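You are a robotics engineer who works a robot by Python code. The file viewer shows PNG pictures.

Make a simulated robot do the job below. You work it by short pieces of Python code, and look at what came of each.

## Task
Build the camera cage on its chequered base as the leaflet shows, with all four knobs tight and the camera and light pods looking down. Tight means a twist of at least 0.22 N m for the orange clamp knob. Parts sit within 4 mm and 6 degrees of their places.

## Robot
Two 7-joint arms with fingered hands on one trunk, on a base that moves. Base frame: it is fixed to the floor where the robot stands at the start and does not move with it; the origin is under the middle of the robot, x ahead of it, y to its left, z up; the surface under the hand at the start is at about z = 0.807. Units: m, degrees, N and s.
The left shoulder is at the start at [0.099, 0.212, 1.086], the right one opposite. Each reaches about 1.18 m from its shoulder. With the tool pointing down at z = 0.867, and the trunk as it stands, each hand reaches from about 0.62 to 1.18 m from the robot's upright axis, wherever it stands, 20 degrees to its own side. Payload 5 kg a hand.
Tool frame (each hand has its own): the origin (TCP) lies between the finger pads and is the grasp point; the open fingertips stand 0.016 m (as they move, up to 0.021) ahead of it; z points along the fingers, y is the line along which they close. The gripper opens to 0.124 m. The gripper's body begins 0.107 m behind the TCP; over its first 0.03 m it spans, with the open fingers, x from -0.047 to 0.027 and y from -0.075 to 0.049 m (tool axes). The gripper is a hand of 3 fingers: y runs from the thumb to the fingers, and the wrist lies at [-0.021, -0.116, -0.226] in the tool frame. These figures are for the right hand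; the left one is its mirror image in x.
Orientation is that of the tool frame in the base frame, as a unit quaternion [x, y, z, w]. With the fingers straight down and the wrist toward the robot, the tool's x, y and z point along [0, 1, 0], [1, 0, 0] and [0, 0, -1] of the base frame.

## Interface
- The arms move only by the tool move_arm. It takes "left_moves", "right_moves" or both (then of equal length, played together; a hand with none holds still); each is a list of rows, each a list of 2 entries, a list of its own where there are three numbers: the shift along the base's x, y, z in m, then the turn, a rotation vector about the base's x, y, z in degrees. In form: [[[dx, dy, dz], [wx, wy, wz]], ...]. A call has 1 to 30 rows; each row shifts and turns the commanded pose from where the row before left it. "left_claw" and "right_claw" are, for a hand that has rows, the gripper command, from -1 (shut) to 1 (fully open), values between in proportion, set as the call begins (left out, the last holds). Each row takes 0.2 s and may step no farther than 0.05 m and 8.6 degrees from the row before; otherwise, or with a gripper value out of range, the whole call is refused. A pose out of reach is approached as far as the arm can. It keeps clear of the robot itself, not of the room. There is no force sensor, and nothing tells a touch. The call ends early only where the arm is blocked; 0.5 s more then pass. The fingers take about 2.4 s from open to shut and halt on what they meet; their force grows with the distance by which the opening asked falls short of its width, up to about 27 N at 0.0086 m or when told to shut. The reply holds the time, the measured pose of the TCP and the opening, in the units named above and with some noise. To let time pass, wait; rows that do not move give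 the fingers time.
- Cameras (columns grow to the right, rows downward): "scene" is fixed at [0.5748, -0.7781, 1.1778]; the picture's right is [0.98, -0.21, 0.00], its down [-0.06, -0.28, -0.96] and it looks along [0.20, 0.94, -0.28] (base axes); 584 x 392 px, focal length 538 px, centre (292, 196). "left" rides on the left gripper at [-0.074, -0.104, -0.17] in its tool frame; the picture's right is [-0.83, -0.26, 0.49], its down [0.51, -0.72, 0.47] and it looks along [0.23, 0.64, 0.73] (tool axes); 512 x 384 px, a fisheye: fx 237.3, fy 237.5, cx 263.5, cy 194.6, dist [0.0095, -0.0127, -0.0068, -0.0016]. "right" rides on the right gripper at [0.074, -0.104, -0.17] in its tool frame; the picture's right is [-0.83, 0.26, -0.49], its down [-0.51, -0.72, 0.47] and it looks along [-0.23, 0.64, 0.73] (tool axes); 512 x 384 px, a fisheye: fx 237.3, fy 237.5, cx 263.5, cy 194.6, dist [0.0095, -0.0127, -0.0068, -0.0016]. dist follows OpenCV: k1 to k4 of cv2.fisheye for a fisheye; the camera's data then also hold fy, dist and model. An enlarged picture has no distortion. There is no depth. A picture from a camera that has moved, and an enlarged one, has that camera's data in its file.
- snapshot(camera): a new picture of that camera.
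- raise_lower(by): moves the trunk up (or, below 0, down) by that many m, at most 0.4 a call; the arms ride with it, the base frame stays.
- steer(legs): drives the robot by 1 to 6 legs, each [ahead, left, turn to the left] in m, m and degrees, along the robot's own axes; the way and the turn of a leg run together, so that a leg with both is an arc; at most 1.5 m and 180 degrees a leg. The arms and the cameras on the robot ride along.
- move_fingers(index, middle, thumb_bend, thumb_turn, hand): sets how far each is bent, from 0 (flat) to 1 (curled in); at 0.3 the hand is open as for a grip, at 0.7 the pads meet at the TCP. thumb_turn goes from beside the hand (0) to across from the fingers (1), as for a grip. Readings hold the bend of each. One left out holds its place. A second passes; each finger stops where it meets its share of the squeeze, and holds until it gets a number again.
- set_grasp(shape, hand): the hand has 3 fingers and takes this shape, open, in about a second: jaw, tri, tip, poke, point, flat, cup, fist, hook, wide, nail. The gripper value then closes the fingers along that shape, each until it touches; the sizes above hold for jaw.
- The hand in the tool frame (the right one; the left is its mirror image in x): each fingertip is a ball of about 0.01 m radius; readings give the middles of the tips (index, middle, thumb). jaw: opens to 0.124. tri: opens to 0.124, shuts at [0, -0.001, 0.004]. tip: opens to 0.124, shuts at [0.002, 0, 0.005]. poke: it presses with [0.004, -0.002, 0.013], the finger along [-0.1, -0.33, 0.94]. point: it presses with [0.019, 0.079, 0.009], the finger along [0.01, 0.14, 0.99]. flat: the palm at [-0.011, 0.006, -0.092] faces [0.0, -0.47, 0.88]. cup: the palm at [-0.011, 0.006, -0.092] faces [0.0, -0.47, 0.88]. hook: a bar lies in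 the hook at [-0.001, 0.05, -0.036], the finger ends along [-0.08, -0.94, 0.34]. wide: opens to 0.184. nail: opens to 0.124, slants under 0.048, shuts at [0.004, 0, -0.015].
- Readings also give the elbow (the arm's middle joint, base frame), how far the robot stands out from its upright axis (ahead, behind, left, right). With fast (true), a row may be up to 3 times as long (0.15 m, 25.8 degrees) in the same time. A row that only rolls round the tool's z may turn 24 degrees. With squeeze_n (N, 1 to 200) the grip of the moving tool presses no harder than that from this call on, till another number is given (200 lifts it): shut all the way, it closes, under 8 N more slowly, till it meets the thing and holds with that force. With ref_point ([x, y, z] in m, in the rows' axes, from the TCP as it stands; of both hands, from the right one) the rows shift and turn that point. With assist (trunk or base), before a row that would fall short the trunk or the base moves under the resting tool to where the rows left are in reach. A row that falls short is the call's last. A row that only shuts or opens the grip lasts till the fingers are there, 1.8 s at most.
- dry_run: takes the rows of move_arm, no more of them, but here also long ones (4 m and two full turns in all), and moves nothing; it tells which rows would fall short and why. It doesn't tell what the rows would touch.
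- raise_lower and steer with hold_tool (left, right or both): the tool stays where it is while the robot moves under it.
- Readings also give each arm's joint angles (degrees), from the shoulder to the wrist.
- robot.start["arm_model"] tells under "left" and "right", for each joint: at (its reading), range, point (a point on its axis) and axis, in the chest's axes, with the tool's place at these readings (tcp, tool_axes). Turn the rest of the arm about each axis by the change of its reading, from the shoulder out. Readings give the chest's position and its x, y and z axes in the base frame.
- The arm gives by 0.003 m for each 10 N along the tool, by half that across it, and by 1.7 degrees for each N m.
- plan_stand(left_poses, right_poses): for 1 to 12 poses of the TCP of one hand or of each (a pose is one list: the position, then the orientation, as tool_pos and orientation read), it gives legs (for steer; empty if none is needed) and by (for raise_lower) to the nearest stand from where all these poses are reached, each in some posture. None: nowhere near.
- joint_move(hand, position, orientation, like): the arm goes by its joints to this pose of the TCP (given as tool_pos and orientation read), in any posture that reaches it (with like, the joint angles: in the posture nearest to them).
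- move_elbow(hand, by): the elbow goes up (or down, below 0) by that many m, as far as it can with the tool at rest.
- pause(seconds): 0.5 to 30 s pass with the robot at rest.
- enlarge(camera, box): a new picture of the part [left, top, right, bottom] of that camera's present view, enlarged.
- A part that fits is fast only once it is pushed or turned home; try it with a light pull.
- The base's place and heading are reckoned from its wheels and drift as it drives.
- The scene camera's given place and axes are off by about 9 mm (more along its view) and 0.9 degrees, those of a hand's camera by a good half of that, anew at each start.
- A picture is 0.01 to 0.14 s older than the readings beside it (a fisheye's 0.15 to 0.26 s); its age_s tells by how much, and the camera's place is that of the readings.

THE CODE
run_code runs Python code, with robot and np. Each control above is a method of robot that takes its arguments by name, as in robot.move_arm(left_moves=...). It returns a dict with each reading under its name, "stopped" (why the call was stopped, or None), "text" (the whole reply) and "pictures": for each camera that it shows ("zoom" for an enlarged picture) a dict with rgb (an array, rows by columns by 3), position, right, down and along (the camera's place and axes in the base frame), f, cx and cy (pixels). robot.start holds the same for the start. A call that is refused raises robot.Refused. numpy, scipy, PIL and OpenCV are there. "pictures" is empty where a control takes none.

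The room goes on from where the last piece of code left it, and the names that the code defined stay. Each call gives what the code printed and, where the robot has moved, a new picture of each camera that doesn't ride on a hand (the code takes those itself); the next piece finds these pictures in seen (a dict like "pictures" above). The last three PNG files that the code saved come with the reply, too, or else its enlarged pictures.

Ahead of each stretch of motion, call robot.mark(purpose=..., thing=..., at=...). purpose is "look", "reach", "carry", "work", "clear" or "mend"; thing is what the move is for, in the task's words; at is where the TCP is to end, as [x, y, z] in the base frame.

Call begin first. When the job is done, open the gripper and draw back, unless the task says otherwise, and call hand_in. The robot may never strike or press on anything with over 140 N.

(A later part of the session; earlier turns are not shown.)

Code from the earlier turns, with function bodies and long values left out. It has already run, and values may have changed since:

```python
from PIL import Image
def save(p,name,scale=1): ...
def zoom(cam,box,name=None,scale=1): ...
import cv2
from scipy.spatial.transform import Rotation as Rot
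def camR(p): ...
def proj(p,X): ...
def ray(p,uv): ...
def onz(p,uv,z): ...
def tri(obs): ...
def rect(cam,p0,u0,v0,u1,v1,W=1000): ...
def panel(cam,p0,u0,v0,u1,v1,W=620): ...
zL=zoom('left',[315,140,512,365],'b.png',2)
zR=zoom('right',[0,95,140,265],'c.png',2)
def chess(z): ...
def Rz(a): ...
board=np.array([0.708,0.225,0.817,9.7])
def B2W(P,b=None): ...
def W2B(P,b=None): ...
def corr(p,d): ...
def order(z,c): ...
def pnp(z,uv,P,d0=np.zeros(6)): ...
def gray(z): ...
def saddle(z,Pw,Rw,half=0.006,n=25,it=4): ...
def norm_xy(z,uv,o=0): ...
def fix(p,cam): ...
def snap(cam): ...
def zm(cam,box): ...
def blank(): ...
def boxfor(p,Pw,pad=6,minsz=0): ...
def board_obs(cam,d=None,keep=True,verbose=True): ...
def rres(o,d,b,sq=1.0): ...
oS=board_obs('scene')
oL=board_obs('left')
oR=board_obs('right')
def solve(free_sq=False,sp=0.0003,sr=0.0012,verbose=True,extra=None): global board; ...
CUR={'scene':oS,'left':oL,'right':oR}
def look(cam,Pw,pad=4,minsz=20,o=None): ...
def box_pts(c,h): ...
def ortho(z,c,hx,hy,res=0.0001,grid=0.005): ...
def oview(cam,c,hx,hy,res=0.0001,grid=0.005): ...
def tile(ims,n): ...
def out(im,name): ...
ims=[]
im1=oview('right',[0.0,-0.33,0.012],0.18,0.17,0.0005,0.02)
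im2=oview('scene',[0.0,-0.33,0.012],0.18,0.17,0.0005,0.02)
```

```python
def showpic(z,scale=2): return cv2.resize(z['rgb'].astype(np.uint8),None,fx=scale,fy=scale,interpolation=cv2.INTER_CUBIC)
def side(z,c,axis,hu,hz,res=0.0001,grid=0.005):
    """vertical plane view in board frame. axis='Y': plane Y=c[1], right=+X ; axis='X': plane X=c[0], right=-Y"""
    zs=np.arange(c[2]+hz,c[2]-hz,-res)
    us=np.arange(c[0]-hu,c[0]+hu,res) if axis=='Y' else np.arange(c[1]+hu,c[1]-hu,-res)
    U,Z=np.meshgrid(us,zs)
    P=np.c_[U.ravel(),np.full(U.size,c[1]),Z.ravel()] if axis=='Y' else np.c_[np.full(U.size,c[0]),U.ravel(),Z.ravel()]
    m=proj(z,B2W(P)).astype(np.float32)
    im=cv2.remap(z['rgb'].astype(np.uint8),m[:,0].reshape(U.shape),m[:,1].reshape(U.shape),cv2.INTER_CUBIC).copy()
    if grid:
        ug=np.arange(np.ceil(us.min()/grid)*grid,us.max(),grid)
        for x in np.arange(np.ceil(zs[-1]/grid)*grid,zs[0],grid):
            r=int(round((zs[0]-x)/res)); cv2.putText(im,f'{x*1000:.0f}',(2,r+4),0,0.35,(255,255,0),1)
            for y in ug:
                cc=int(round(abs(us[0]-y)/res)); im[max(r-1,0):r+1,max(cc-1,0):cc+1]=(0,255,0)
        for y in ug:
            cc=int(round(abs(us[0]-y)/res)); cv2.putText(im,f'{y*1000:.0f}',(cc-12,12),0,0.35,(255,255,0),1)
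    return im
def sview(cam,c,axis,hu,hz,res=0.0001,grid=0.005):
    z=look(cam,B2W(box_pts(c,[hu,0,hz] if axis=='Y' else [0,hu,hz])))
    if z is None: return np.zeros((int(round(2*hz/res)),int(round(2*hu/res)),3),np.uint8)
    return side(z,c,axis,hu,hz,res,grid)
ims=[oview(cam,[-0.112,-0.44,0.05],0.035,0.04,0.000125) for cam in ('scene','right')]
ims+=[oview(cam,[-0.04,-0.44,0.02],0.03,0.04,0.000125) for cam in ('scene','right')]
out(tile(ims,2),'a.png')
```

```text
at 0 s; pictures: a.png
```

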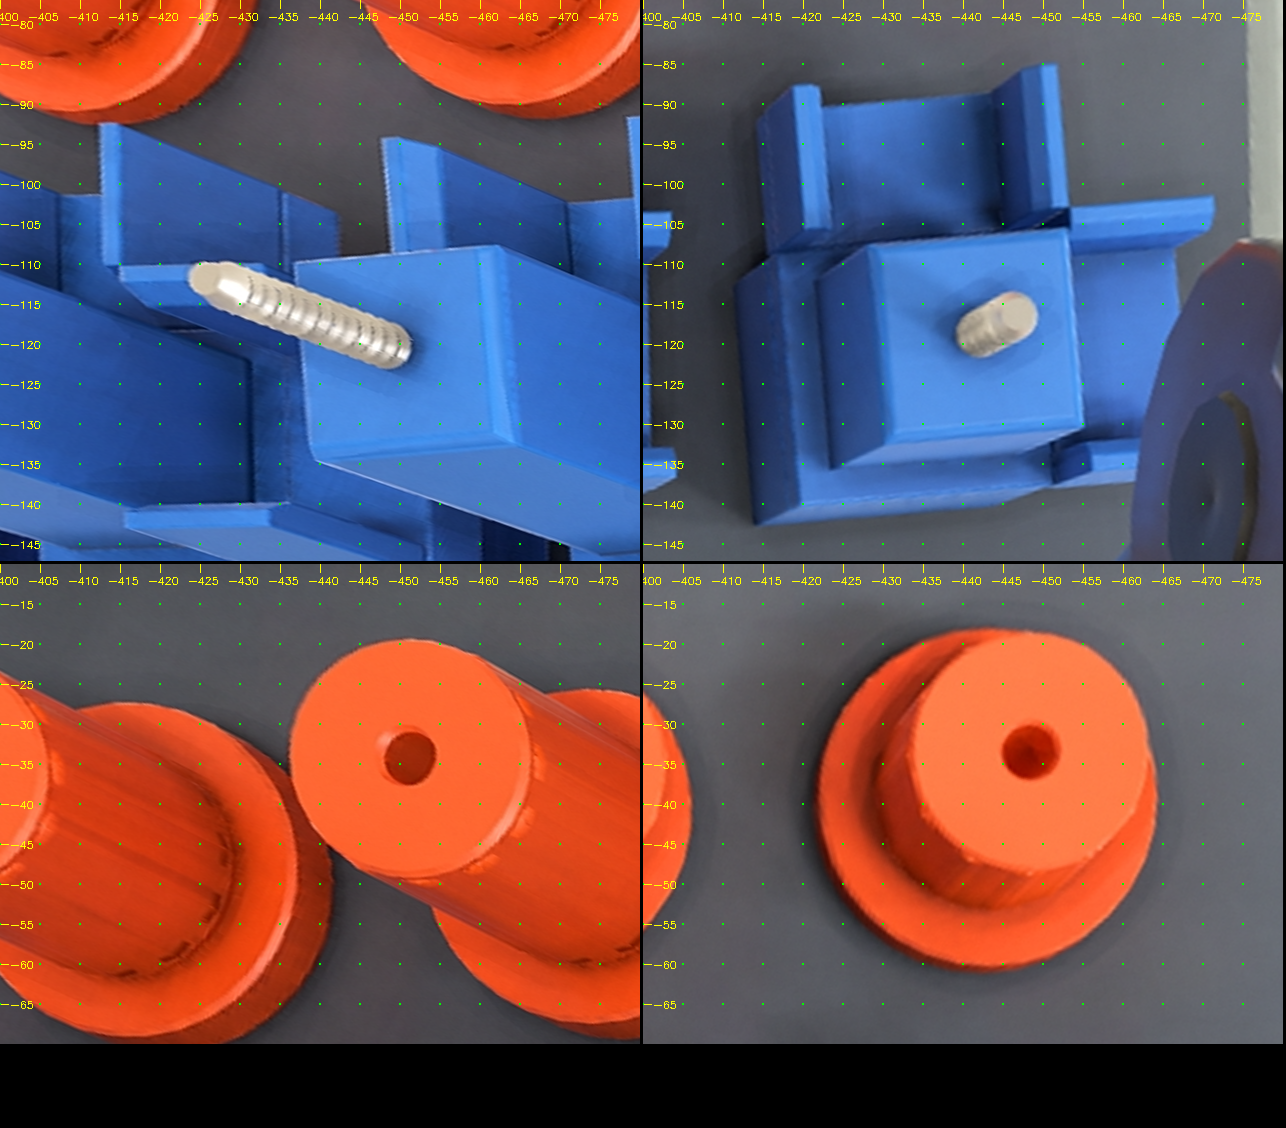

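```python
ims=[sview('scene',[-0.112,-0.456,0.028],'Y',0.045,0.04,0.000125),sview('scene',[-0.034,-0.449,0.012],'Y',0.03,0.025,0.000125)]
out(tile(ims,2),'a.png')
AM=robot.start['arm_model']; ST=robot.start
def fk(hand,q,chest=None):
    m=AM[hand]; R=np.eye(3); t=np.zeros(3); pts=[]; axs=[]
    for i in range(7):
        p=np.array(m['point'][i]);a=np.array(m['axis'][i]);a=a/np.linalg.norm(a)
        pts.append(R@p+t); axs.append(R@a)
        Ri=Rot.from_rotvec(a*np.radians(q[i]-m['at'][i])).as_matrix()
        t=t+R@(p-Ri@p); R=R@Ri
    P=R@np.array(m['tcp'])+t; T=R@np.array(m['tool_axes']).T
    cp,cR=chest or (np.array(ST['chest position']),np.array(ST['chest axes']).T)
    return cR@P+cp,cR@T,np.array(pts)@cR.T+cp,np.array(axs)@cR.T
for h in ('left','right'):
    P,T,pts,axs=fk(h,AM[h]['at']); print(P,'\n',pts,'\n',axs)
DOWN=np.array([[0,1,0],[1,0,0],[0,0,-1.]]).T
def Rax(ax,a): return Rot.from_euler(ax,a,degrees=True).as_matrix()
def down(yaw=0): return Rz(board[3]+yaw)@DOWN
def horiz(yaw=0): return Rz(board[3]+yaw)@Rax('x',-90)@DOWN
def pose(Pb,R): return [float(v) for v in np.r_[B2W(Pb),Rot.from_matrix(R).as_quat()]]
lp=[pose([-0.143,0.35,0.015],down()),pose([0.196,0.35,0.015],down()),pose([-0.1,0.14,0.11],horiz()),pose([0.1,-0.14,0.15],horiz()),pose([-0.1,-0.14,0.11],horiz()),pose([-0.1,0,0.26],down()),pose([0,0.14,0.26],down(-90)),pose([0,-0.14,0.26],down(-90))]
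rp=[pose([-0.12,-0.22,0.035],down()),pose([-0.12,-0.44,0.035],down()),pose([-0.1,0.14,0.28],down()),pose([0.1,0.14,0.28],down(90)),pose([-0.1,-0.14,0.28],down(90)),pose([-0.1,-0.14,0.28],down(-60))]
print(robot.plan_stand(left_poses=lp)['text']); print(robot.plan_stand(right_poses=rp)['text']); print(robot.plan_stand(left_poses=lp,right_poses=rp)['text'])
```

```text
[0.7302 0.4047 1.0744] 
 [[0.0982 0.1269 1.087 ]
 [0.0982 0.2107 1.087 ]
 [0.1825 0.3129 1.0318]
 [0.402  0.5474 0.9305]
 [0.4885 0.5242 1.0457]
 [0.6144 0.426  1.3   ]
 [0.6476 0.426  1.256 ]] 
 [[ 0.     -1.      0.    ]
 [ 0.5476  0.      0.8367]
 [-0.5875 -0.712   0.3845]
 [ 0.5024 -0.6934 -0.5166]
 [-0.4193  0.3271 -0.8469]
 [-0.2884 -0.9325 -0.2174]
 [-0.6018  0.      0.7986]]
[ 0.6685 -0.1829  1.0981] 
 [[ 0.0982 -0.129   1.087 ]
 [ 0.0982 -0.2127  1.087 ]
 [ 0.1956 -0.317   1.0718]
 [ 0.4451 -0.5429  1.0587]
 [ 0.5016 -0.4433  1.1491]
 [ 0.5524 -0.2042  1.3235]
 [ 0.5856 -0.2042  1.2795]] 
 [[ 0.     -1.      0.    ]
 [-0.1536  0.     -0.9881]
 [ 0.6788 -0.7267 -0.1056]
 [-0.3969 -0.484   0.7799]
 [ 0.1696  0.7964  0.5805]
 [-0.6813  0.5204 -0.5148]
 [ 0.6029 -0.0001 -0.7978]]
legs: []
by: 0.0
legs: [[0.075, 0.15, 0.0]]
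by: 0.1
legs: [[0.075, 0.075, 0.0]]
by: 0.1
at 0 s; pictures: scene, a.png
```

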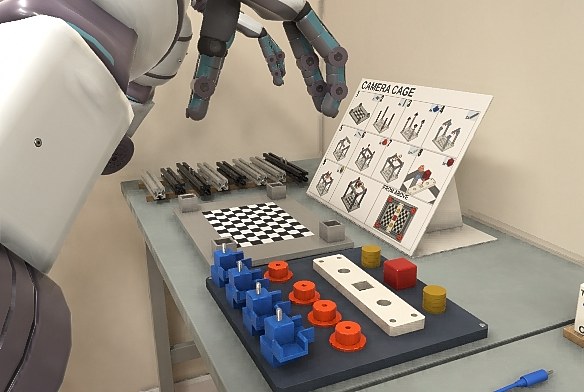

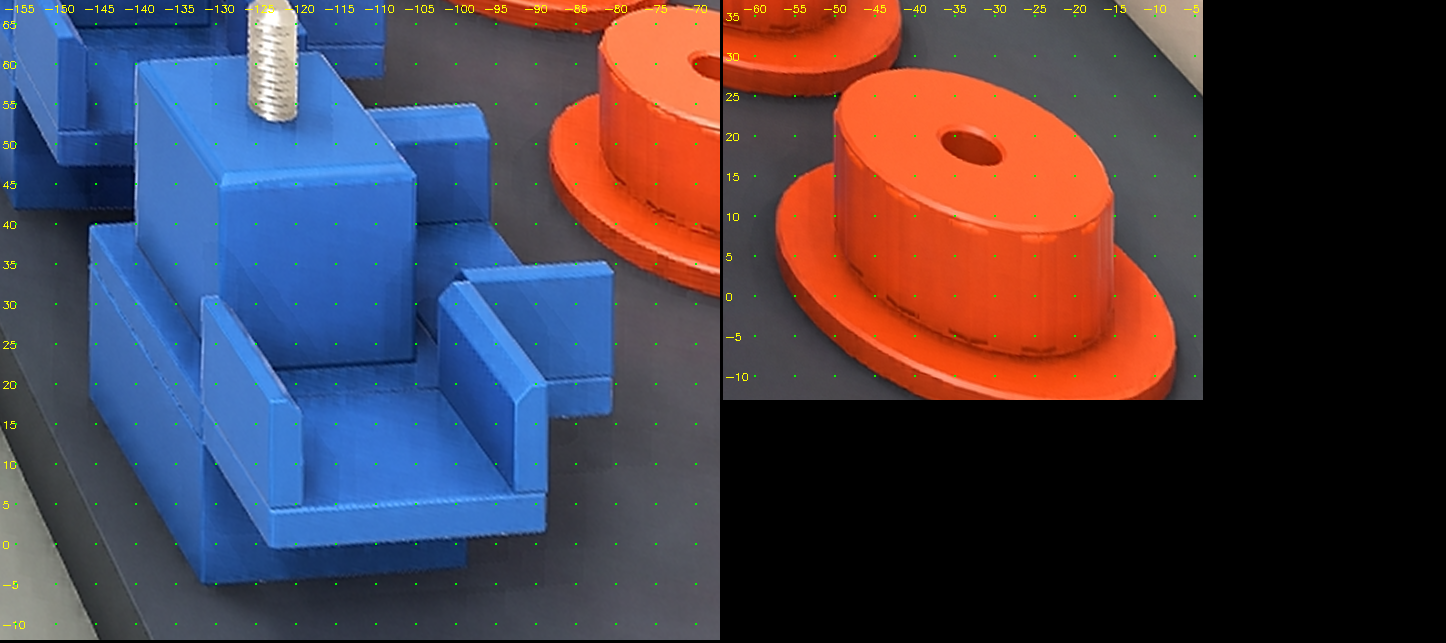

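```python
import time
def mk(hand):
    m=AM[hand]; return (np.array(m['point']),np.array(m['axis'])/np.linalg.norm(m['axis'],axis=1)[:,None],np.array(m['at']),np.array(m['tcp']),np.array(m['tool_axes']).T,np.array(m['range']))
KM={h:mk(h) for h in('left','right')}
def rod(a,t):
    K=np.array([[0,-a[2],a[1]],[a[2],0,-a[0]],[-a[1],a[0],0]]); return np.eye(3)+np.sin(t)*K+(1-np.cos(t))*K@K
def fk(hand,q,chest):
    Pn,A,at,tcp,T0,rg=KM[hand]; cp,cR=chest; R=cR.copy(); t=cp.copy(); pts=np.zeros((7,3)); axs=np.zeros((7,3))
    for i in range(7):
        pts[i]=R@Pn[i]+t; axs[i]=R@A[i]; Ri=rod(A[i],np.radians(q[i]-at[i])); t=t+R@(Pn[i]-Ri@Pn[i]); R=R@Ri
    return R@tcp+t,R@T0,pts,axs
def rv(R): return cv2.Rodrigues(R)[0].ravel()
def ik(hand,P,T,q0,chest,it=40,k=0.3):
    rg=KM[hand][5]; mid=rg.mean(1); hw=(rg[:,1]-rg[:,0])/2; q=np.array(q0,float)
    for i in range(it):
        p,R,pts,axs=fk(hand,q,chest); e=np.r_[P-p,0.3*rv(T@R.T)]
        J=np.vstack([np.cross(axs,p-pts).T,0.3*axs.T])
        u=(q-mid)/hw; w=1/(1+ 5*u**8); Jw=J*w; Ji=(Jw.T*1.0)@np.linalg.inv(Jw@J.T+1e-5*np.eye(6))
        g=-k*u**5*(i<it-8)
        dq=Ji@e+(np.eye(7)-Ji@J)@g; dq*=min(1,0.3/max(1e-9,np.abs(dq).max()))
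        q=np.clip(q+np.degrees(dq),rg[:,0],rg[:,1])
    p,R,pts,axs=fk(hand,q,chest); err=np.linalg.norm(np.r_[P-p,0.3*rv(T@R.T)])
    return q,err,np.minimum(q-rg[:,0],rg[:,1]-q).min(),pts
CH0=(np.array(ST['chest position']),np.array(ST['chest axes']).T)
def chest_at(dx,dy,dz,hd=0,pitch=36): return (Rz(hd)@CH0[0]+[dx,dy,dz],Rz(hd)@Rax('y',pitch))
def yawrange(hand,Pb,ch,q0=None):
    q0=AM[hand]['at'] if q0 is None else q0
    q,e,m,_=ik(hand,B2W(Pb),down(0),q0,ch,80)
    if e>2e-3: return None
    res=[]
    for s in(-1,1):
        qq=q.copy(); y=0
        while abs(y)<270:
            q2,e,m,_=ik(hand,B2W(Pb),down(y+s*15),qq,ch,20)
            if e>2e-3 or m<2: break
            qq=q2;y+=s*15
        res.append(y)
    return res
t0=time.time()
for st in ((0,0,0),(0,0.1,0.15),(0,0.15,0.28),(0.08,0.15,0.28),(0.08,0.2,0.2)):
    ch=chest_at(*st,pitch=36-st[2]*100)
    print(st)
    print('  R',[yawrange('right',p,ch) for p in ([-0.12,-0.22,0.035],[-0.12,-0.44,0.035],[-0.1,0.14,0.24],[-0.1,-0.14,0.24],[0.1,-0.14,0.24],[0.1,0.14,0.24])])
    print('  L',[yawrange('left',p,ch) for p in ([-0.143,0.35,0.015],[0.196,0.35,0.015],[-0.1,0.14,0.24],[-0.1,-0.14,0.24],[0.1,-0.14,0.24],[0.1,0.14,0.24])])
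print(time.time()-t0)
```

```text
(0, 0, 0)
  R [[-270, 45], [-270, 30], [-60, 60], [-270, 60], [-105, 30], [-30, 45]]
  L [[-195, 135], [-105, 150], [-150, 30], [-210, 75], [-150, 105], [-135, 90]]
(0, 0.1, 0.15)
  R [[-270, 45], [-270, 15], [-270, 60], [-270, 45], [-270, 30], [-75, 45]]
  L [[-225, 90], [-135, 150], [-240, 75], [-255, 90], [-180, 105], [-210, 120]]
(0, 0.15, 0.28)
  R [[-270, 45], [-270, 15], [-270, 60], [-270, 45], [-270, 30], [-105, 45]]
  L [[-240, 120], [-105, 150], [-255, 60], [-255, 60], [-210, 105], [-210, 105]]
(0.08, 0.15, 0.28)
  R [None, [-15, 15], [-270, 75], [0, 60], [-270, 45], [-270, 60]]
  L [[-240, 120], [-180, 195], None, [-270, 45], [-240, 90], [-225, 90]]
(0.08, 0.2, 0.2)
  R [[-270, 45], [-270, 15], [-270, 75], None, [-270, 30], [-270, 60]]
  L [None, [-195, 120], None, [-270, 75], [-240, 90], [-225, 90]]
7.9324352741241455
at 0 s; pictures: none, as the robot has not moved
```

```python
zLc=corr(fix(zL,'left'),oL['d']); zRc=corr(fix(zR,'right'),oR['d']); Sc=corr(oS['pic'],oS['d']); Lc=corr(oL['pic'],oL['d']); Rc=corr(oR['pic'],oR['d'])
print('baseboard',onz(zLc,np.array([[415,780],[540,1020]])/2,0))
print('table edge',onz(zLc,np.array([[200,890],[1020,445]])/2,0.803), W2B(onz(zLc,np.array([[200,890],[1020,445]])/2,0.803)))
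print('foot',tri([(zLc,np.array([865,800])/2),(zRc,np.array([130,852])/2)]), tri([(zLc,np.array([865,800])/2),(zRc,np.array([225,865])/2)]))
print('table corner',W2B(onz(Sc,[[121,182],[322,160]],0.803)))
a=zoom('left',[130,250,400,384]); b=zoom('right',[40,250,260,384])
out(tile([showpic(a,1.3),showpic(b,1.3)],2),'a.png')
```

```text
baseboard [[ 0.1641  0.6837  0.    ]
 [-0.0406  0.6381  0.    ]]
table edge [[0.4292 0.6307 0.803 ]
 [0.5345 0.0829 0.803 ]] [[-0.2043  0.4493 -0.0126]
 [-0.1937 -0.1084 -0.0126]]
foot (array([ 0.0946,  0.1064, -0.0188]), [array([0.3, 0.4]), array([ 0.2, -0.2])]) (array([-0.3283, -0.0892, -1.0903]), [array([-5.6, -8.3]), array([-3.1,  4. ])])
table corner [[-0.2061  0.4821 -0.0126]
 [ 0.3711  0.4653 -0.0126]]
at 0 s; pictures: a.png
```

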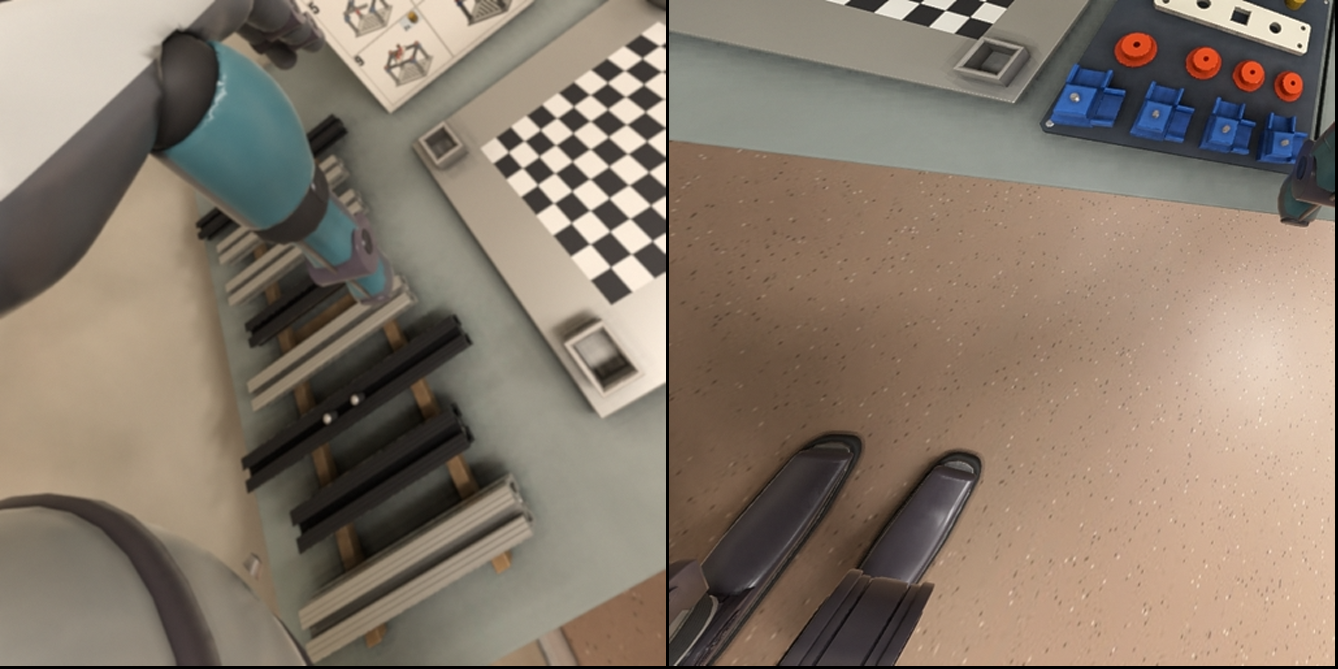

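```python
a=corr(zm('left',[370,330,450,384]),oL['d']); b=corr(zm('scene',[290,90,370,190]),oS['d'])
out(tile([showpic(a,1.3),showpic(b,1.3)],2),'a.png')
print(a['f'],a['cx'],a['cy'])
print(proj(Lc,B2W([[-0.5,0.54,-0.8156],[-0.7,0.54,-0.8156]])))
```

```text
320.8 -176.54999999999998 -176.54999999999998
[[358.0487 421.9999]
 [371.9453 442.7267]]
at 0 s; pictures: a.png
```

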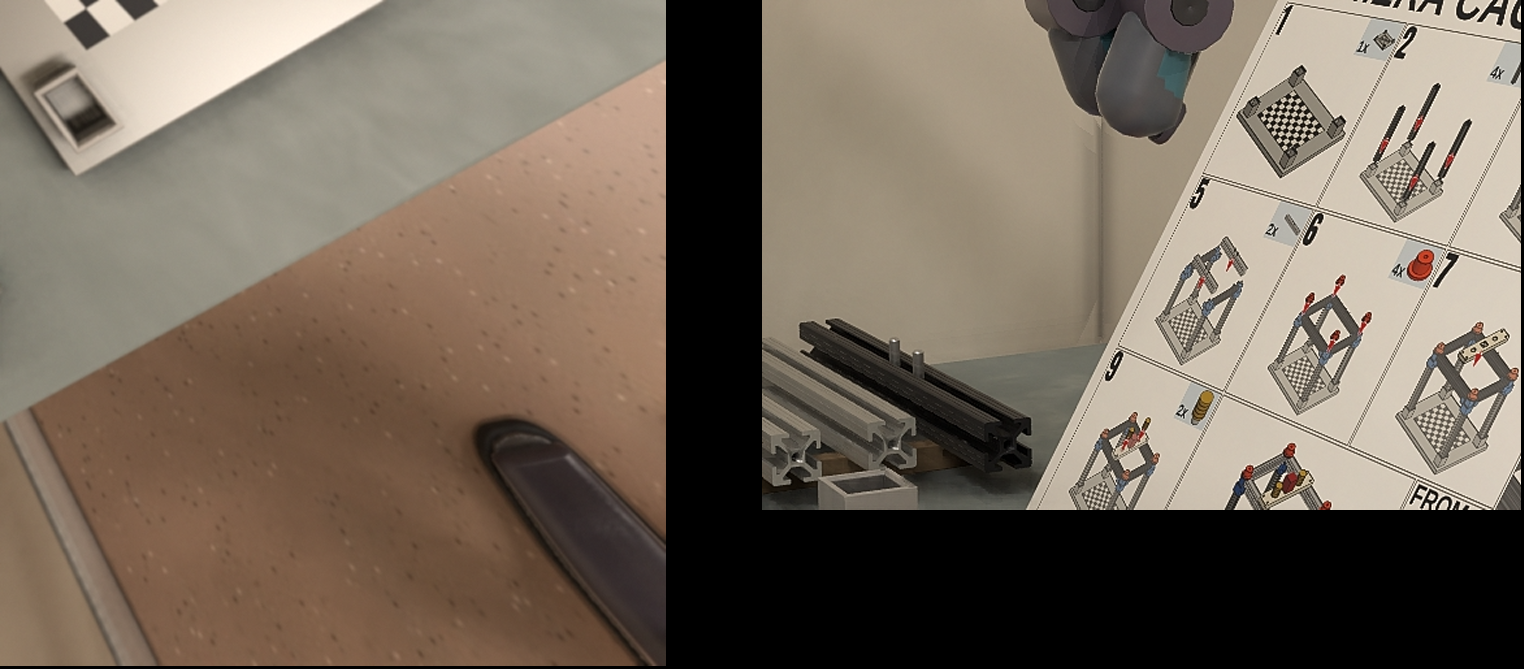

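```python
for z0 in (0,-0.03):
    print('floor edge',W2B(onz(a,np.array([[30,407],[160,665]])/1.3,z0)))
for z0 in (0.06,0.1): print('top edge',z0,W2B(onz(a,np.array([[5,420],[120,665]])/1.3,z0)))
d=ray(b,[[(1103-762)/1.3,250/1.3]])[0]; 
for t in (1.55,1.6,1.65,1.7): print(W2B(b['position']+d*t))
print('table back edge (right cam)',W2B(onz(Rc,np.array([[400,188],[530,268]])/2,0.803)))
print('elbow',W2B(ST['left_elbow']))
STATE=dict(ST)
def tool(h,s=None):
    s=s or STATE; return np.array(s[h+'_tool_pos']),Rot.from_quat(s[h+'_orientation']).as_matrix()
def rows_to(P0,R0,P1,R1,n):
    w=np.degrees(rv(R1@R0.T)); return [[list(map(float,(P1-P0)/n)),list(map(float,w/n))] for _ in range(n)]
P0,R0=tool('left'); P1=B2W([-0.143,0.33,0.015]); R1=down(0.9); P2=B2W([0.1,-0.14,0.17]); R2=horiz()
r=robot.dry_run(left_moves=rows_to(P0,R0,P1,R1,2)+rows_to(P1,R1,P1+[0,0,0.1],R1,1)+rows_to(P1+[0,0,0.1],R1,P2,R2,4)); print(r)
```

```text
floor edge [[-0.4525  0.544  -0.8156]
 [-0.6675  0.5398 -0.8156]]
floor edge [[-0.4619  0.5541 -0.8456]
 [-0.682   0.5498 -0.8456]]
top edge 0.06 [[-0.4343  0.5723 -0.7556]
 [-0.63    0.5698 -0.7556]]
top edge 0.1 [[-0.4218  0.5572 -0.7156]
 [-0.6109  0.5548 -0.7156]]
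[0.3496 0.4192 0.0618]
[0.3708 0.4635 0.0522]
[0.392  0.5078 0.0426]
[0.4131 0.552  0.033 ]
table back edge (right cam) [[ 0.447  -0.2474 -0.0126]
 [ 0.4065 -0.4914 -0.0126]]
elbow [-0.2442  0.3718  0.1139]
{'stopped': None, 'text': 'every row is in reach\nleft fingertips at the last pose, as now bent (base frame): [[0.902, 0.11, 0.995], [0.902, 0.109, 0.97], [0.76, 0.088, 0.986]]', 'every row is in reach': '', 'left fingertips at the last pose, as now bent (base frame)': [[0.902, 0.11, 0.995], [0.902, 0.109, 0.97], [0.76, 0.088, 0.986]], 'pictures': {}}
at 0 s; pictures: scene
```

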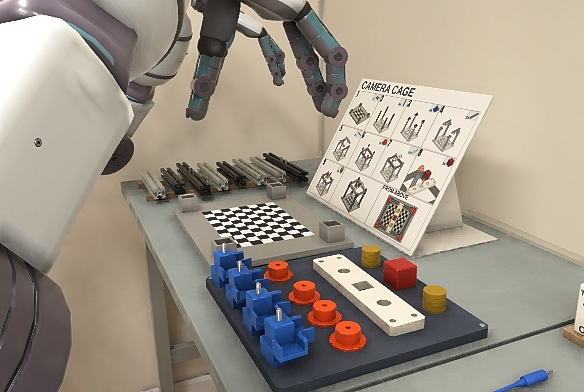

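```python
def selfmotion(hand,P,T,q,ch,n=60,step=4):
    rg=KM[hand][5]; outq=[]
    for sgn in(1,-1):
        qq=q.copy(); prev=None; L=[]
        for i in range(n):
            p,R,pts,axs=fk(hand,qq,ch); J=np.vstack([np.cross(axs,p-pts).T,0.3*axs.T]); nv=np.linalg.svd(J)[2][-1]
            if prev is None: nv=nv*sgn*np.sign(nv[2])
            elif nv@prev<0: nv=-nv
            prev=nv; q2=qq+nv*step
            for k in range(3):
                p,R,pts,axs=fk(hand,q2,ch); J=np.vstack([np.cross(axs,p-pts).T,0.3*axs.T]); q2=q2+np.degrees(np.linalg.pinv(J)@np.r_[P-p,0.3*rv(T@R.T)])
            if (q2<rg[:,0]).any() or (q2>rg[:,1]).any(): break
            qq=q2; L.append((qq.copy(),W2B(pts[3])))
        outq.append(L)
    return outq[1][::-1]+outq[0]
def track(hand,path,ch,q0,k=0.0):
    q=np.array(q0,float); E=[]
    for P,T in path:
        q,e,m,pts=ik(hand,P,T,q,ch,6,k); E.append((e,m,W2B(pts[3])))
    return q,E
def interp(P0,R0,P1,R1,n):
    w=rv(R1@R0.T); return [(P0+(P1-P0)*s,Rot.from_rotvec(w*s).as_matrix()@R0) for s in np.linspace(0,1,n+1)[1:]]
for st in ((0,0,0),(-0.03,0,0.15),(-0.08,0,0.28),(0,0,0.28)):
    ch=chest_at(*st,pitch=36-st[2]*100); print(st)
    q0,e,m,pts=ik('left',P0,R0,AM['left']['at'],ch,30,0); print(' start elbow',W2B(pts[3]))
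    for Pb,T in (([-0.143,0.32,0.015],down()),([0.15,0.32,0.015],down()),([-0.1,0.14,0.13],horiz()),([0.1,-0.14,0.13],horiz())):
        q,E=track('left',interp(P0,R0,B2W(Pb),T,20),ch,q0)
        sm=selfmotion('left',B2W(Pb),T,q,ch); ys=np.array([s[1] for s in sm])
        print('  ',Pb,'err %.4f'%E[-1][0],'q',np.round(q),'elbow',np.round(E[-1][2],2),'max on way %.2f'%max(x[2][1] for x in E),'Y range %.2f %.2f'%(ys[:,1].min(),ys[:,1].max()),'ends',np.round(ys[0],2),np.round(ys[-1],2))
```

```text
(0, 0, 0)
 start elbow [-0.2464  0.3729  0.1144]
   [-0.143, 0.32, 0.015] err 0.0000 q [  35.   35.   38.  134.   45. -108.    8.] elbow [-0.53  0.38 -0.11] max on way 0.42 Y range 0.33 0.57 ends [-0.63  0.57  0.3 ] [-0.5   0.33 -0.13]
   [0.15, 0.32, 0.015] err 0.0000 q [ 69.  38.   8.  93.  33. -93.   4.] elbow [-0.32  0.35 -0.02] max on way 0.37 Y range -0.06 0.51 ends [-0.36  0.49  0.37] [-0.18  0.04  0.49]
   [-0.1, 0.14, 0.13] err 0.0000 q [  58.   -2.   55.  123.   80. -107.   45.] elbow [-0.4   0.07 -0.16] max on way 0.37 Y range 0.03 0.55 ends [-0.62  0.55  0.13] [-0.37  0.03 -0.14]
   [0.1, -0.14, 0.13] err 0.0000 q [ 65. -14.  25. 107.  53. -80.  36.] elbow [-0.37 -0.05 -0.12] max on way 0.36 Y range -0.11 0.43 ends [-0.3   0.43  0.11] [-0.36 -0.11 -0.09]
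(-0.03, 0, 0.15)
 start elbow [-0.3218  0.3411  0.1506]
   [-0.143, 0.32, 0.015] err 0.0000 q [ 11.  26.  32. 126.  34. -89.   1.] elbow [-0.63  0.33  0.01] max on way 0.37 Y range -0.10 0.57 ends [-0.6   0.57  0.41] [-0.17  0.03  0.54]
   [0.15, 0.32, 0.015] err 0.0000 q [ 47.  33.   8.  84.  28. -78.  -1.] elbow [-0.38  0.32  0.08] max on way 0.34 Y range -0.04 0.49 ends [-0.31  0.45  0.49] [-0.17  0.11  0.56]
   [-0.1, 0.14, 0.13] err 0.0000 q [ 32.  -4.  51. 110.  81. -98.  24.] elbow [-0.52  0.07 -0.04] max on way 0.34 Y range -0.00 0.52 ends [-0.62  0.52  0.2 ] [-0.44 -0.   -0.  ]
   [0.1, -0.14, 0.13] err 0.0000 q [ 44. -12.  25.  92.  62. -71.  19.] elbow [-0.43 -0.02  0.01] max on way 0.33 Y range -0.10 0.37 ends [-0.35  0.37  0.15] [-0.41 -0.1   0.05]
(-0.08, 0, 0.28)
 start elbow [-0.4007  0.2853  0.2124]
   [-0.143, 0.32, 0.015] err 0.0000 q [ -2.  22.  24. 112.  28. -72.  -3.] elbow [-0.68  0.3   0.12] max on way 0.31 Y range -0.09 0.56 ends [-0.52  0.56  0.52] [-0.2   0.09  0.6 ]
   [0.15, 0.32, 0.015] err 0.0000 q [ 37.  26.   7.  65.  24. -62.  -8.] elbow [-0.4   0.28  0.21] max on way 0.29 Y range 0.02 0.44 ends [-0.29  0.38  0.54] [-0.2   0.13  0.55]
   [-0.1, 0.14, 0.13] err 0.0000 q [ 17.  -1.  46.  91.  82. -90.   7.] elbow [-0.57  0.1   0.09] max on way 0.28 Y range -0.01 0.47 ends [-0.62  0.47  0.26] [-0.45 -0.01  0.16]
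   [0.1, -0.14, 0.13] err 0.0000 q [ 35.  -9.  28.  69.  71. -65.  -1.] elbow [-0.45  0.    0.15] max on way 0.27 Y range -0.10 0.29 ends [-0.39  0.29  0.22] [-0.4  -0.1   0.23]
(0, 0, 0.28)
 start elbow [-0.377   0.2961  0.1875]
   [-0.143, 0.32, 0.015] err 0.0000 q [-10.  18.  31. 119.  30. -73.  -8.] elbow [-0.68  0.27  0.12] max on way 0.30 Y range -0.10 0.56 ends [-0.51  0.56  0.53] [-0.12  0.1   0.58]
   [0.15, 0.32, 0.015] err 0.0000 q [ 26.  26.  13.  80.  25. -67.  -7.] elbow [-0.4   0.28  0.17] max on way 0.29 Y range -0.03 0.48 ends [-0.26  0.43  0.56] [-0.12  0.11  0.58]
   [-0.1, 0.14, 0.13] err 0.0000 q [ 11.  -4.  50.  99.  86. -94.   8.] elbow [-0.55  0.08  0.08] max on way 0.29 Y range -0.02 0.47 ends [-0.61  0.47  0.27] [-0.44 -0.02  0.12]
   [0.1, -0.14, 0.13] err 0.0000 q [ 25. -12.  28.  83.  70. -69.   3.] elbow [-0.45 -0.02  0.12] max on way 0.28 Y range -0.10 0.33 ends [-0.37  0.33  0.21] [-0.41 -0.1   0.16]
at 0 s; pictures: none, as the robot has not moved
```

```python
def upd(r):
    for k,v in r.items():
        if k not in('pictures','text'): STATE[k]=v
    return r
def status(h=None):
    for k in ([h] if h else ['left','right']):
        P,R=tool(k); print(k,'tcpB',np.round(W2B(P)*1000,1),'w',STATE[k+'_grip_width'],'elbowB',np.round(W2B(STATE[k+'_elbow']),3),'q',STATE[k+'_joint angles'])
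    print('t',STATE['t'],'stopped',STATE.get('stopped'),'chest',STATE['chest position'],'xyh',STATE['robot x, y, heading'],'out',STATE['stands out'])
robot.mark(purpose='reach',thing='first post',at=[0.73,0.405,1.073])
r=upd(robot.raise_lower(by=0.11,hold_tool='both')); status(); print(STATE['chest axes'])
if W2B(STATE['left_elbow'])[1]<0.385:
    r=upd(robot.raise_lower(by=0.11,hold_tool='both')); status()
print(r['text'])
```

```text
left tcpB [ 55.8 176.1 257. ] w 0.1238 elbowB [-0.304  0.388  0.16 ] q [75.1, 46.0, -7.8, 110.1, 48.7, -105.4, 20.4]
right tcpB [-104.5 -392.7  281.6] w 0.124 elbowB [-0.435 -0.722  0.296] q [103.5, 50.4, -50.4, 124.8, -119.8, 101.9, -120.5]
t 2.3 stopped None chest [0.064, 0.0001, 1.1991] xyh [-0.0026, -0.0003, -0.0] out [0.827, 0.276, 0.646, 0.654]
[[0.8594, 0.0, -0.5113], [0.0, 1.0, 0.0], [0.5113, 0.0, 0.8594]]
t: 2.3
left_tool_pos: [0.732, 0.4057, 1.0726]
left_orientation: [0.707, 0.707, -0.001, 0.0]
left_grip_width: 0.1238
left_shape: jaw
left_bend: [0.3, 0.3, 0.3, 0.97]
left_fingertips: [[-0.0084, 0.0706, 0.0039], [0.0161, 0.0709, 0.005], [-0.0003, -0.0714, 0.0015]]
left_joint angles: [75.1, 46.0, -7.8, 110.1, 48.7, -105.4, 20.4]
left_elbow: [0.3411, 0.5534, 0.9757]
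right_tool_pos: [0.6708, -0.182, 1.0972]
right_orientation: [0.708, 0.706, 0.0, 0.0]
right_grip_width: 0.124
right_shape: jaw
right_bend: [0.3, 0.3, 0.3, 0.97]
right_fingertips: [[0.0091, 0.071, 0.0038], [-0.0163, 0.0725, 0.0052], [-0.0007, -0.0726, 0.0019]]
right_joint angles: [103.5, 50.4, -50.4, 124.8, -119.8, 101.9, -120.5]
right_elbow: [0.4007, -0.5629, 1.1111]
trunk travel left (down, up): [-0.385, 0.178]
robot x, y, heading: [-0.0026, -0.0003, -0.0]
stands out: [0.827, 0.276, 0.646, 0.654]
chest position: [0.064, 0.0001, 1.1991]
chest axes: [[0.8594, 0.0, -0.5113], [0.0, 1.0, 0.0], [0.5113, 0.0, 0.8594]]
at 2 s; pictures: scene
```

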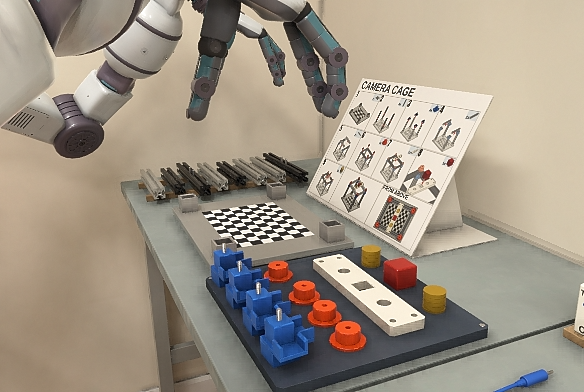

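```python
CUR['left']=board_obs('left'); CUR['right']=board_obs('right')
r=upd(robot.raise_lower(by=0.11,hold_tool='both')); status()
r=upd(robot.move_elbow(hand='left',by=-0.07)); status('left'); print(STATE['chest axes'])
CUR['left']=board_obs('left'); CUR['right']=board_obs('right'); CUR['scene']=board_obs('scene',keep=False); blank()
def chest(): return (np.array(STATE['chest position']),np.array(STATE['chest axes']).T)
for h in ('left','right'): print(fk(h,STATE[h+'_joint angles'],chest())[0],STATE[h+'_tool_pos'])
```

```text
left board n 56 rms mrad 0.065 d-CAL mm [ 0.18 -1.5  -0.87] deg [ 0.156 -0.052 -0.04 ]
right board n 59 rms mrad 0.125 d-CAL mm [0.34 0.89 0.66] deg [ 0.027  0.076 -0.031]
left tcpB [ 55.5 175.5 257.3] w 0.1238 elbowB [-0.375  0.391  0.227] q [54.3, 44.8, -9.2, 107.3, 43.4, -93.2, 18.6]
right tcpB [-106.  -392.7  280. ] w 0.124 elbowB [-0.489 -0.723  0.382] q [86.4, 52.9, -59.5, 123.2, -129.4, 89.6, -119.4]
t 4.7 stopped None chest [0.0332, -0.0002, 1.3137] xyh [-0.0026, -0.0003, -0.0] out [0.827, 0.26, 0.637, 0.663]
left tcpB [ 54.1 176.1 256.6] w 0.1238 elbowB [-0.354  0.286  0.163] q [53.4, 28.8, 4.4, 107.3, 29.9, -103.4, 4.7]
t 6.2 stopped None chest [0.0316, 0.0002, 1.3143] xyh [-0.0026, -0.0003, -0.0] out [0.826, 0.26, 0.524, 0.663]
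[[0.9387, -0.0001, -0.3448], [0.0, 1.0, -0.0002], [0.3448, 0.0002, 0.9387]]
left board n 56 rms mrad 0.076 d-CAL mm [ 0.06 -0.53 -1.43] deg [-0.142  0.121  0.054]
right board n 59 rms mrad 0.108 d-CAL mm [0.78 0.12 0.22] deg [-0.062 -0.035 -0.047]
scene board n 67 rms mrad 0.044 d-CAL mm [ 0.08 -0.06 -0.02] deg [ 0.004  0.003 -0.001]
[0.7306 0.4056 1.0727] [0.7304, 0.4055, 1.0722]
[ 0.6687 -0.1826  1.0969] [0.6689, -0.1818, 1.097]
at 6 s; pictures: scene
```

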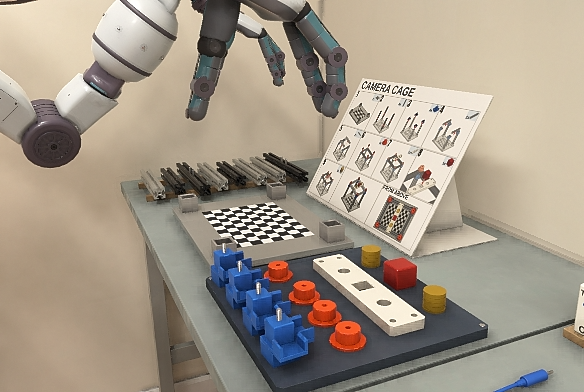

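```python
solve()
def tips(h):
    P,R=tool(h); return np.array(STATE[h+'_fingertips'])@R.T+P
def draw(z,segs=(),balls=(),scale=2,col=(0,255,0),pts=()):
    im=showpic(z,scale).copy(); f=lambda uv:tuple(int(round(v)) for v in ((np.array(uv)+0.5)*scale-0.5)*16)
    for A,Bp in segs:
        uv=proj(z,np.linspace(A,Bp,6))
        if np.abs(uv).max()<5000:
            for k in range(5): cv2.line(im,f(uv[k]),f(uv[k+1]),col,1,cv2.LINE_AA,4)
    for c,rad in balls:
        d=c-z['position']; d/=np.linalg.norm(d); u=np.cross(d,[0.3,0.5,0.8]);u/=np.linalg.norm(u);v=np.cross(d,u)
        t=np.linspace(0,2*np.pi,33); uv=proj(z,c+rad*(np.outer(np.cos(t),u)+np.outer(np.sin(t),v)))
        if np.abs(uv).max()<5000:
            for k in range(0,32,2): cv2.line(im,f(uv[k]),f(uv[k+1]),(255,0,255),1,cv2.LINE_AA,4)
    for p in pts:
        uv=proj(z,p)[0]
        if np.abs(uv).max()<5000: cv2.circle(im,f(uv),40,(255,255,0),1,cv2.LINE_AA,4)
    return im
ims=[]
for h in('left','right'):
    T=tips(h)
    for g in ([0,1],[2]):
        c=T[g].mean(0); z=look('scene',box_pts(c,[.02]*3)); ims.append(draw(z,balls=[(t,0.01) for t in T],scale=1.1))
out(tile(ims,2),'a.png')
ims=[]
for h in('left','right'):
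    T=tips(h)
    for g in ([0,1],[2]):
        c=T[g].mean(0); z=look(h,box_pts(c,[.018]*3)); ims.append(draw(z,balls=[(t,0.01) for t in T],scale=1.0))
out(tile(ims,2),'b.png')
```

```text
board [0.7069 0.2232 0.8153 9.7967] sd [0.0033 0.0028 0.0032 0.2251] sq 1.0000000010116359 9.999993705625242e-06
scene [-10.08   0.31   8.57] [ 0.608 -0.085 -1.229] sd [4.1 3.1 3. ]
left [-3.35 -0.43 -5.34] [0.634 0.142 0.15 ] sd [2.8 2.9 3.7]
right [ 2.22  1.02 11.73] [ 0.246  0.298 -0.067] sd [2.8 2.7 3.5]
at 6 s; pictures: a.png, b.png
```

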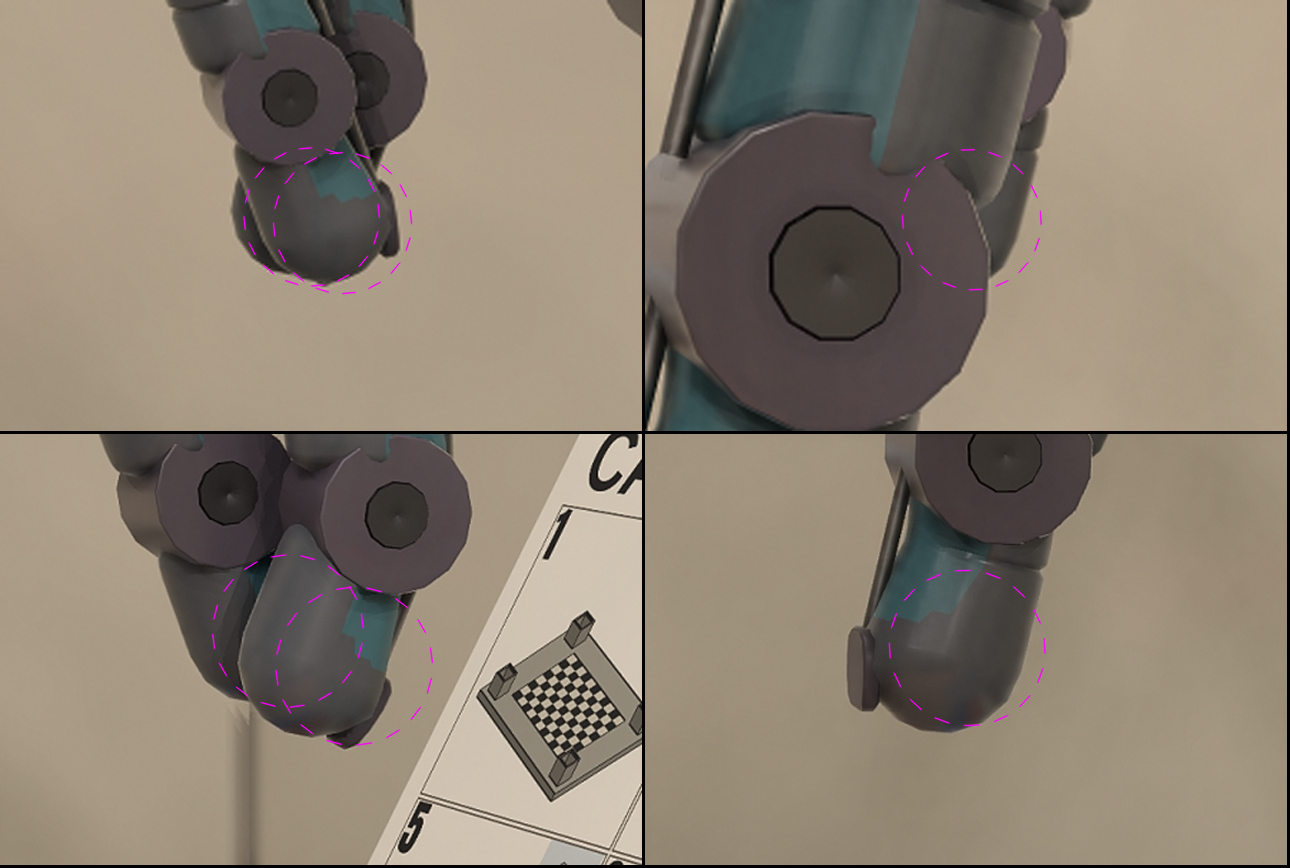

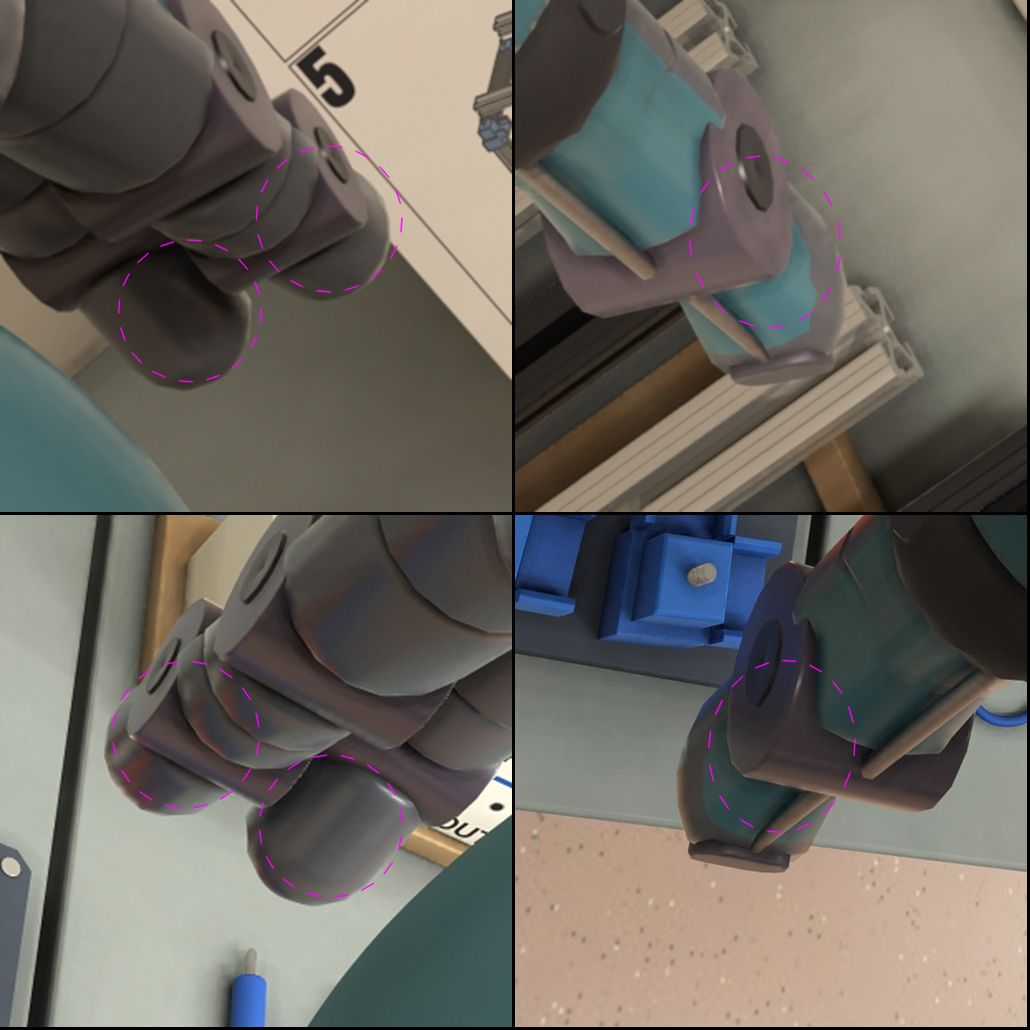

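```python
ims=[sview('scene',[x,y,0.0125],'Y',0.02,0.02,0.0001) for x,y in ((-0.142,0.2495),(-0.093,0.263),(0.006,0.253),(0.106,0.255),(0.156,0.256),(0.205,0.229))]
out(tile(ims,3),'a.png')
for h in('left','right'):
    P,R=tool(h); o=CUR[h]; print(h,(o['pos']-P)@R, (o['R']@R).round(4))
    P,R=tool(h,ST); o=oL if h=='left' else oR; print(h,(o['pos']-P)@R, (o['R']@R).round(4))
```

```text
left [-0.0743 -0.1031 -0.1711] [[-0.8289 -0.2628  0.4939]
 [ 0.5084 -0.7222  0.469 ]
 [ 0.2334  0.6398  0.7322]]
left [-0.0733 -0.1028 -0.1711] [[-0.8297 -0.2606  0.4937]
 [ 0.5075 -0.7207  0.4723]
 [ 0.2327  0.6424  0.7302]]
right [ 0.0744 -0.1044 -0.1699] [[-0.8294  0.263  -0.4929]
 [-0.5087 -0.7201  0.4719]
 [-0.2308  0.6421  0.731 ]]
right [ 0.0744 -0.1033 -0.1704] [[-0.8289  0.2634 -0.4936]
 [-0.5092 -0.7206  0.4706]
 [-0.2317  0.6414  0.7314]]
at 6 s; pictures: a.png
```

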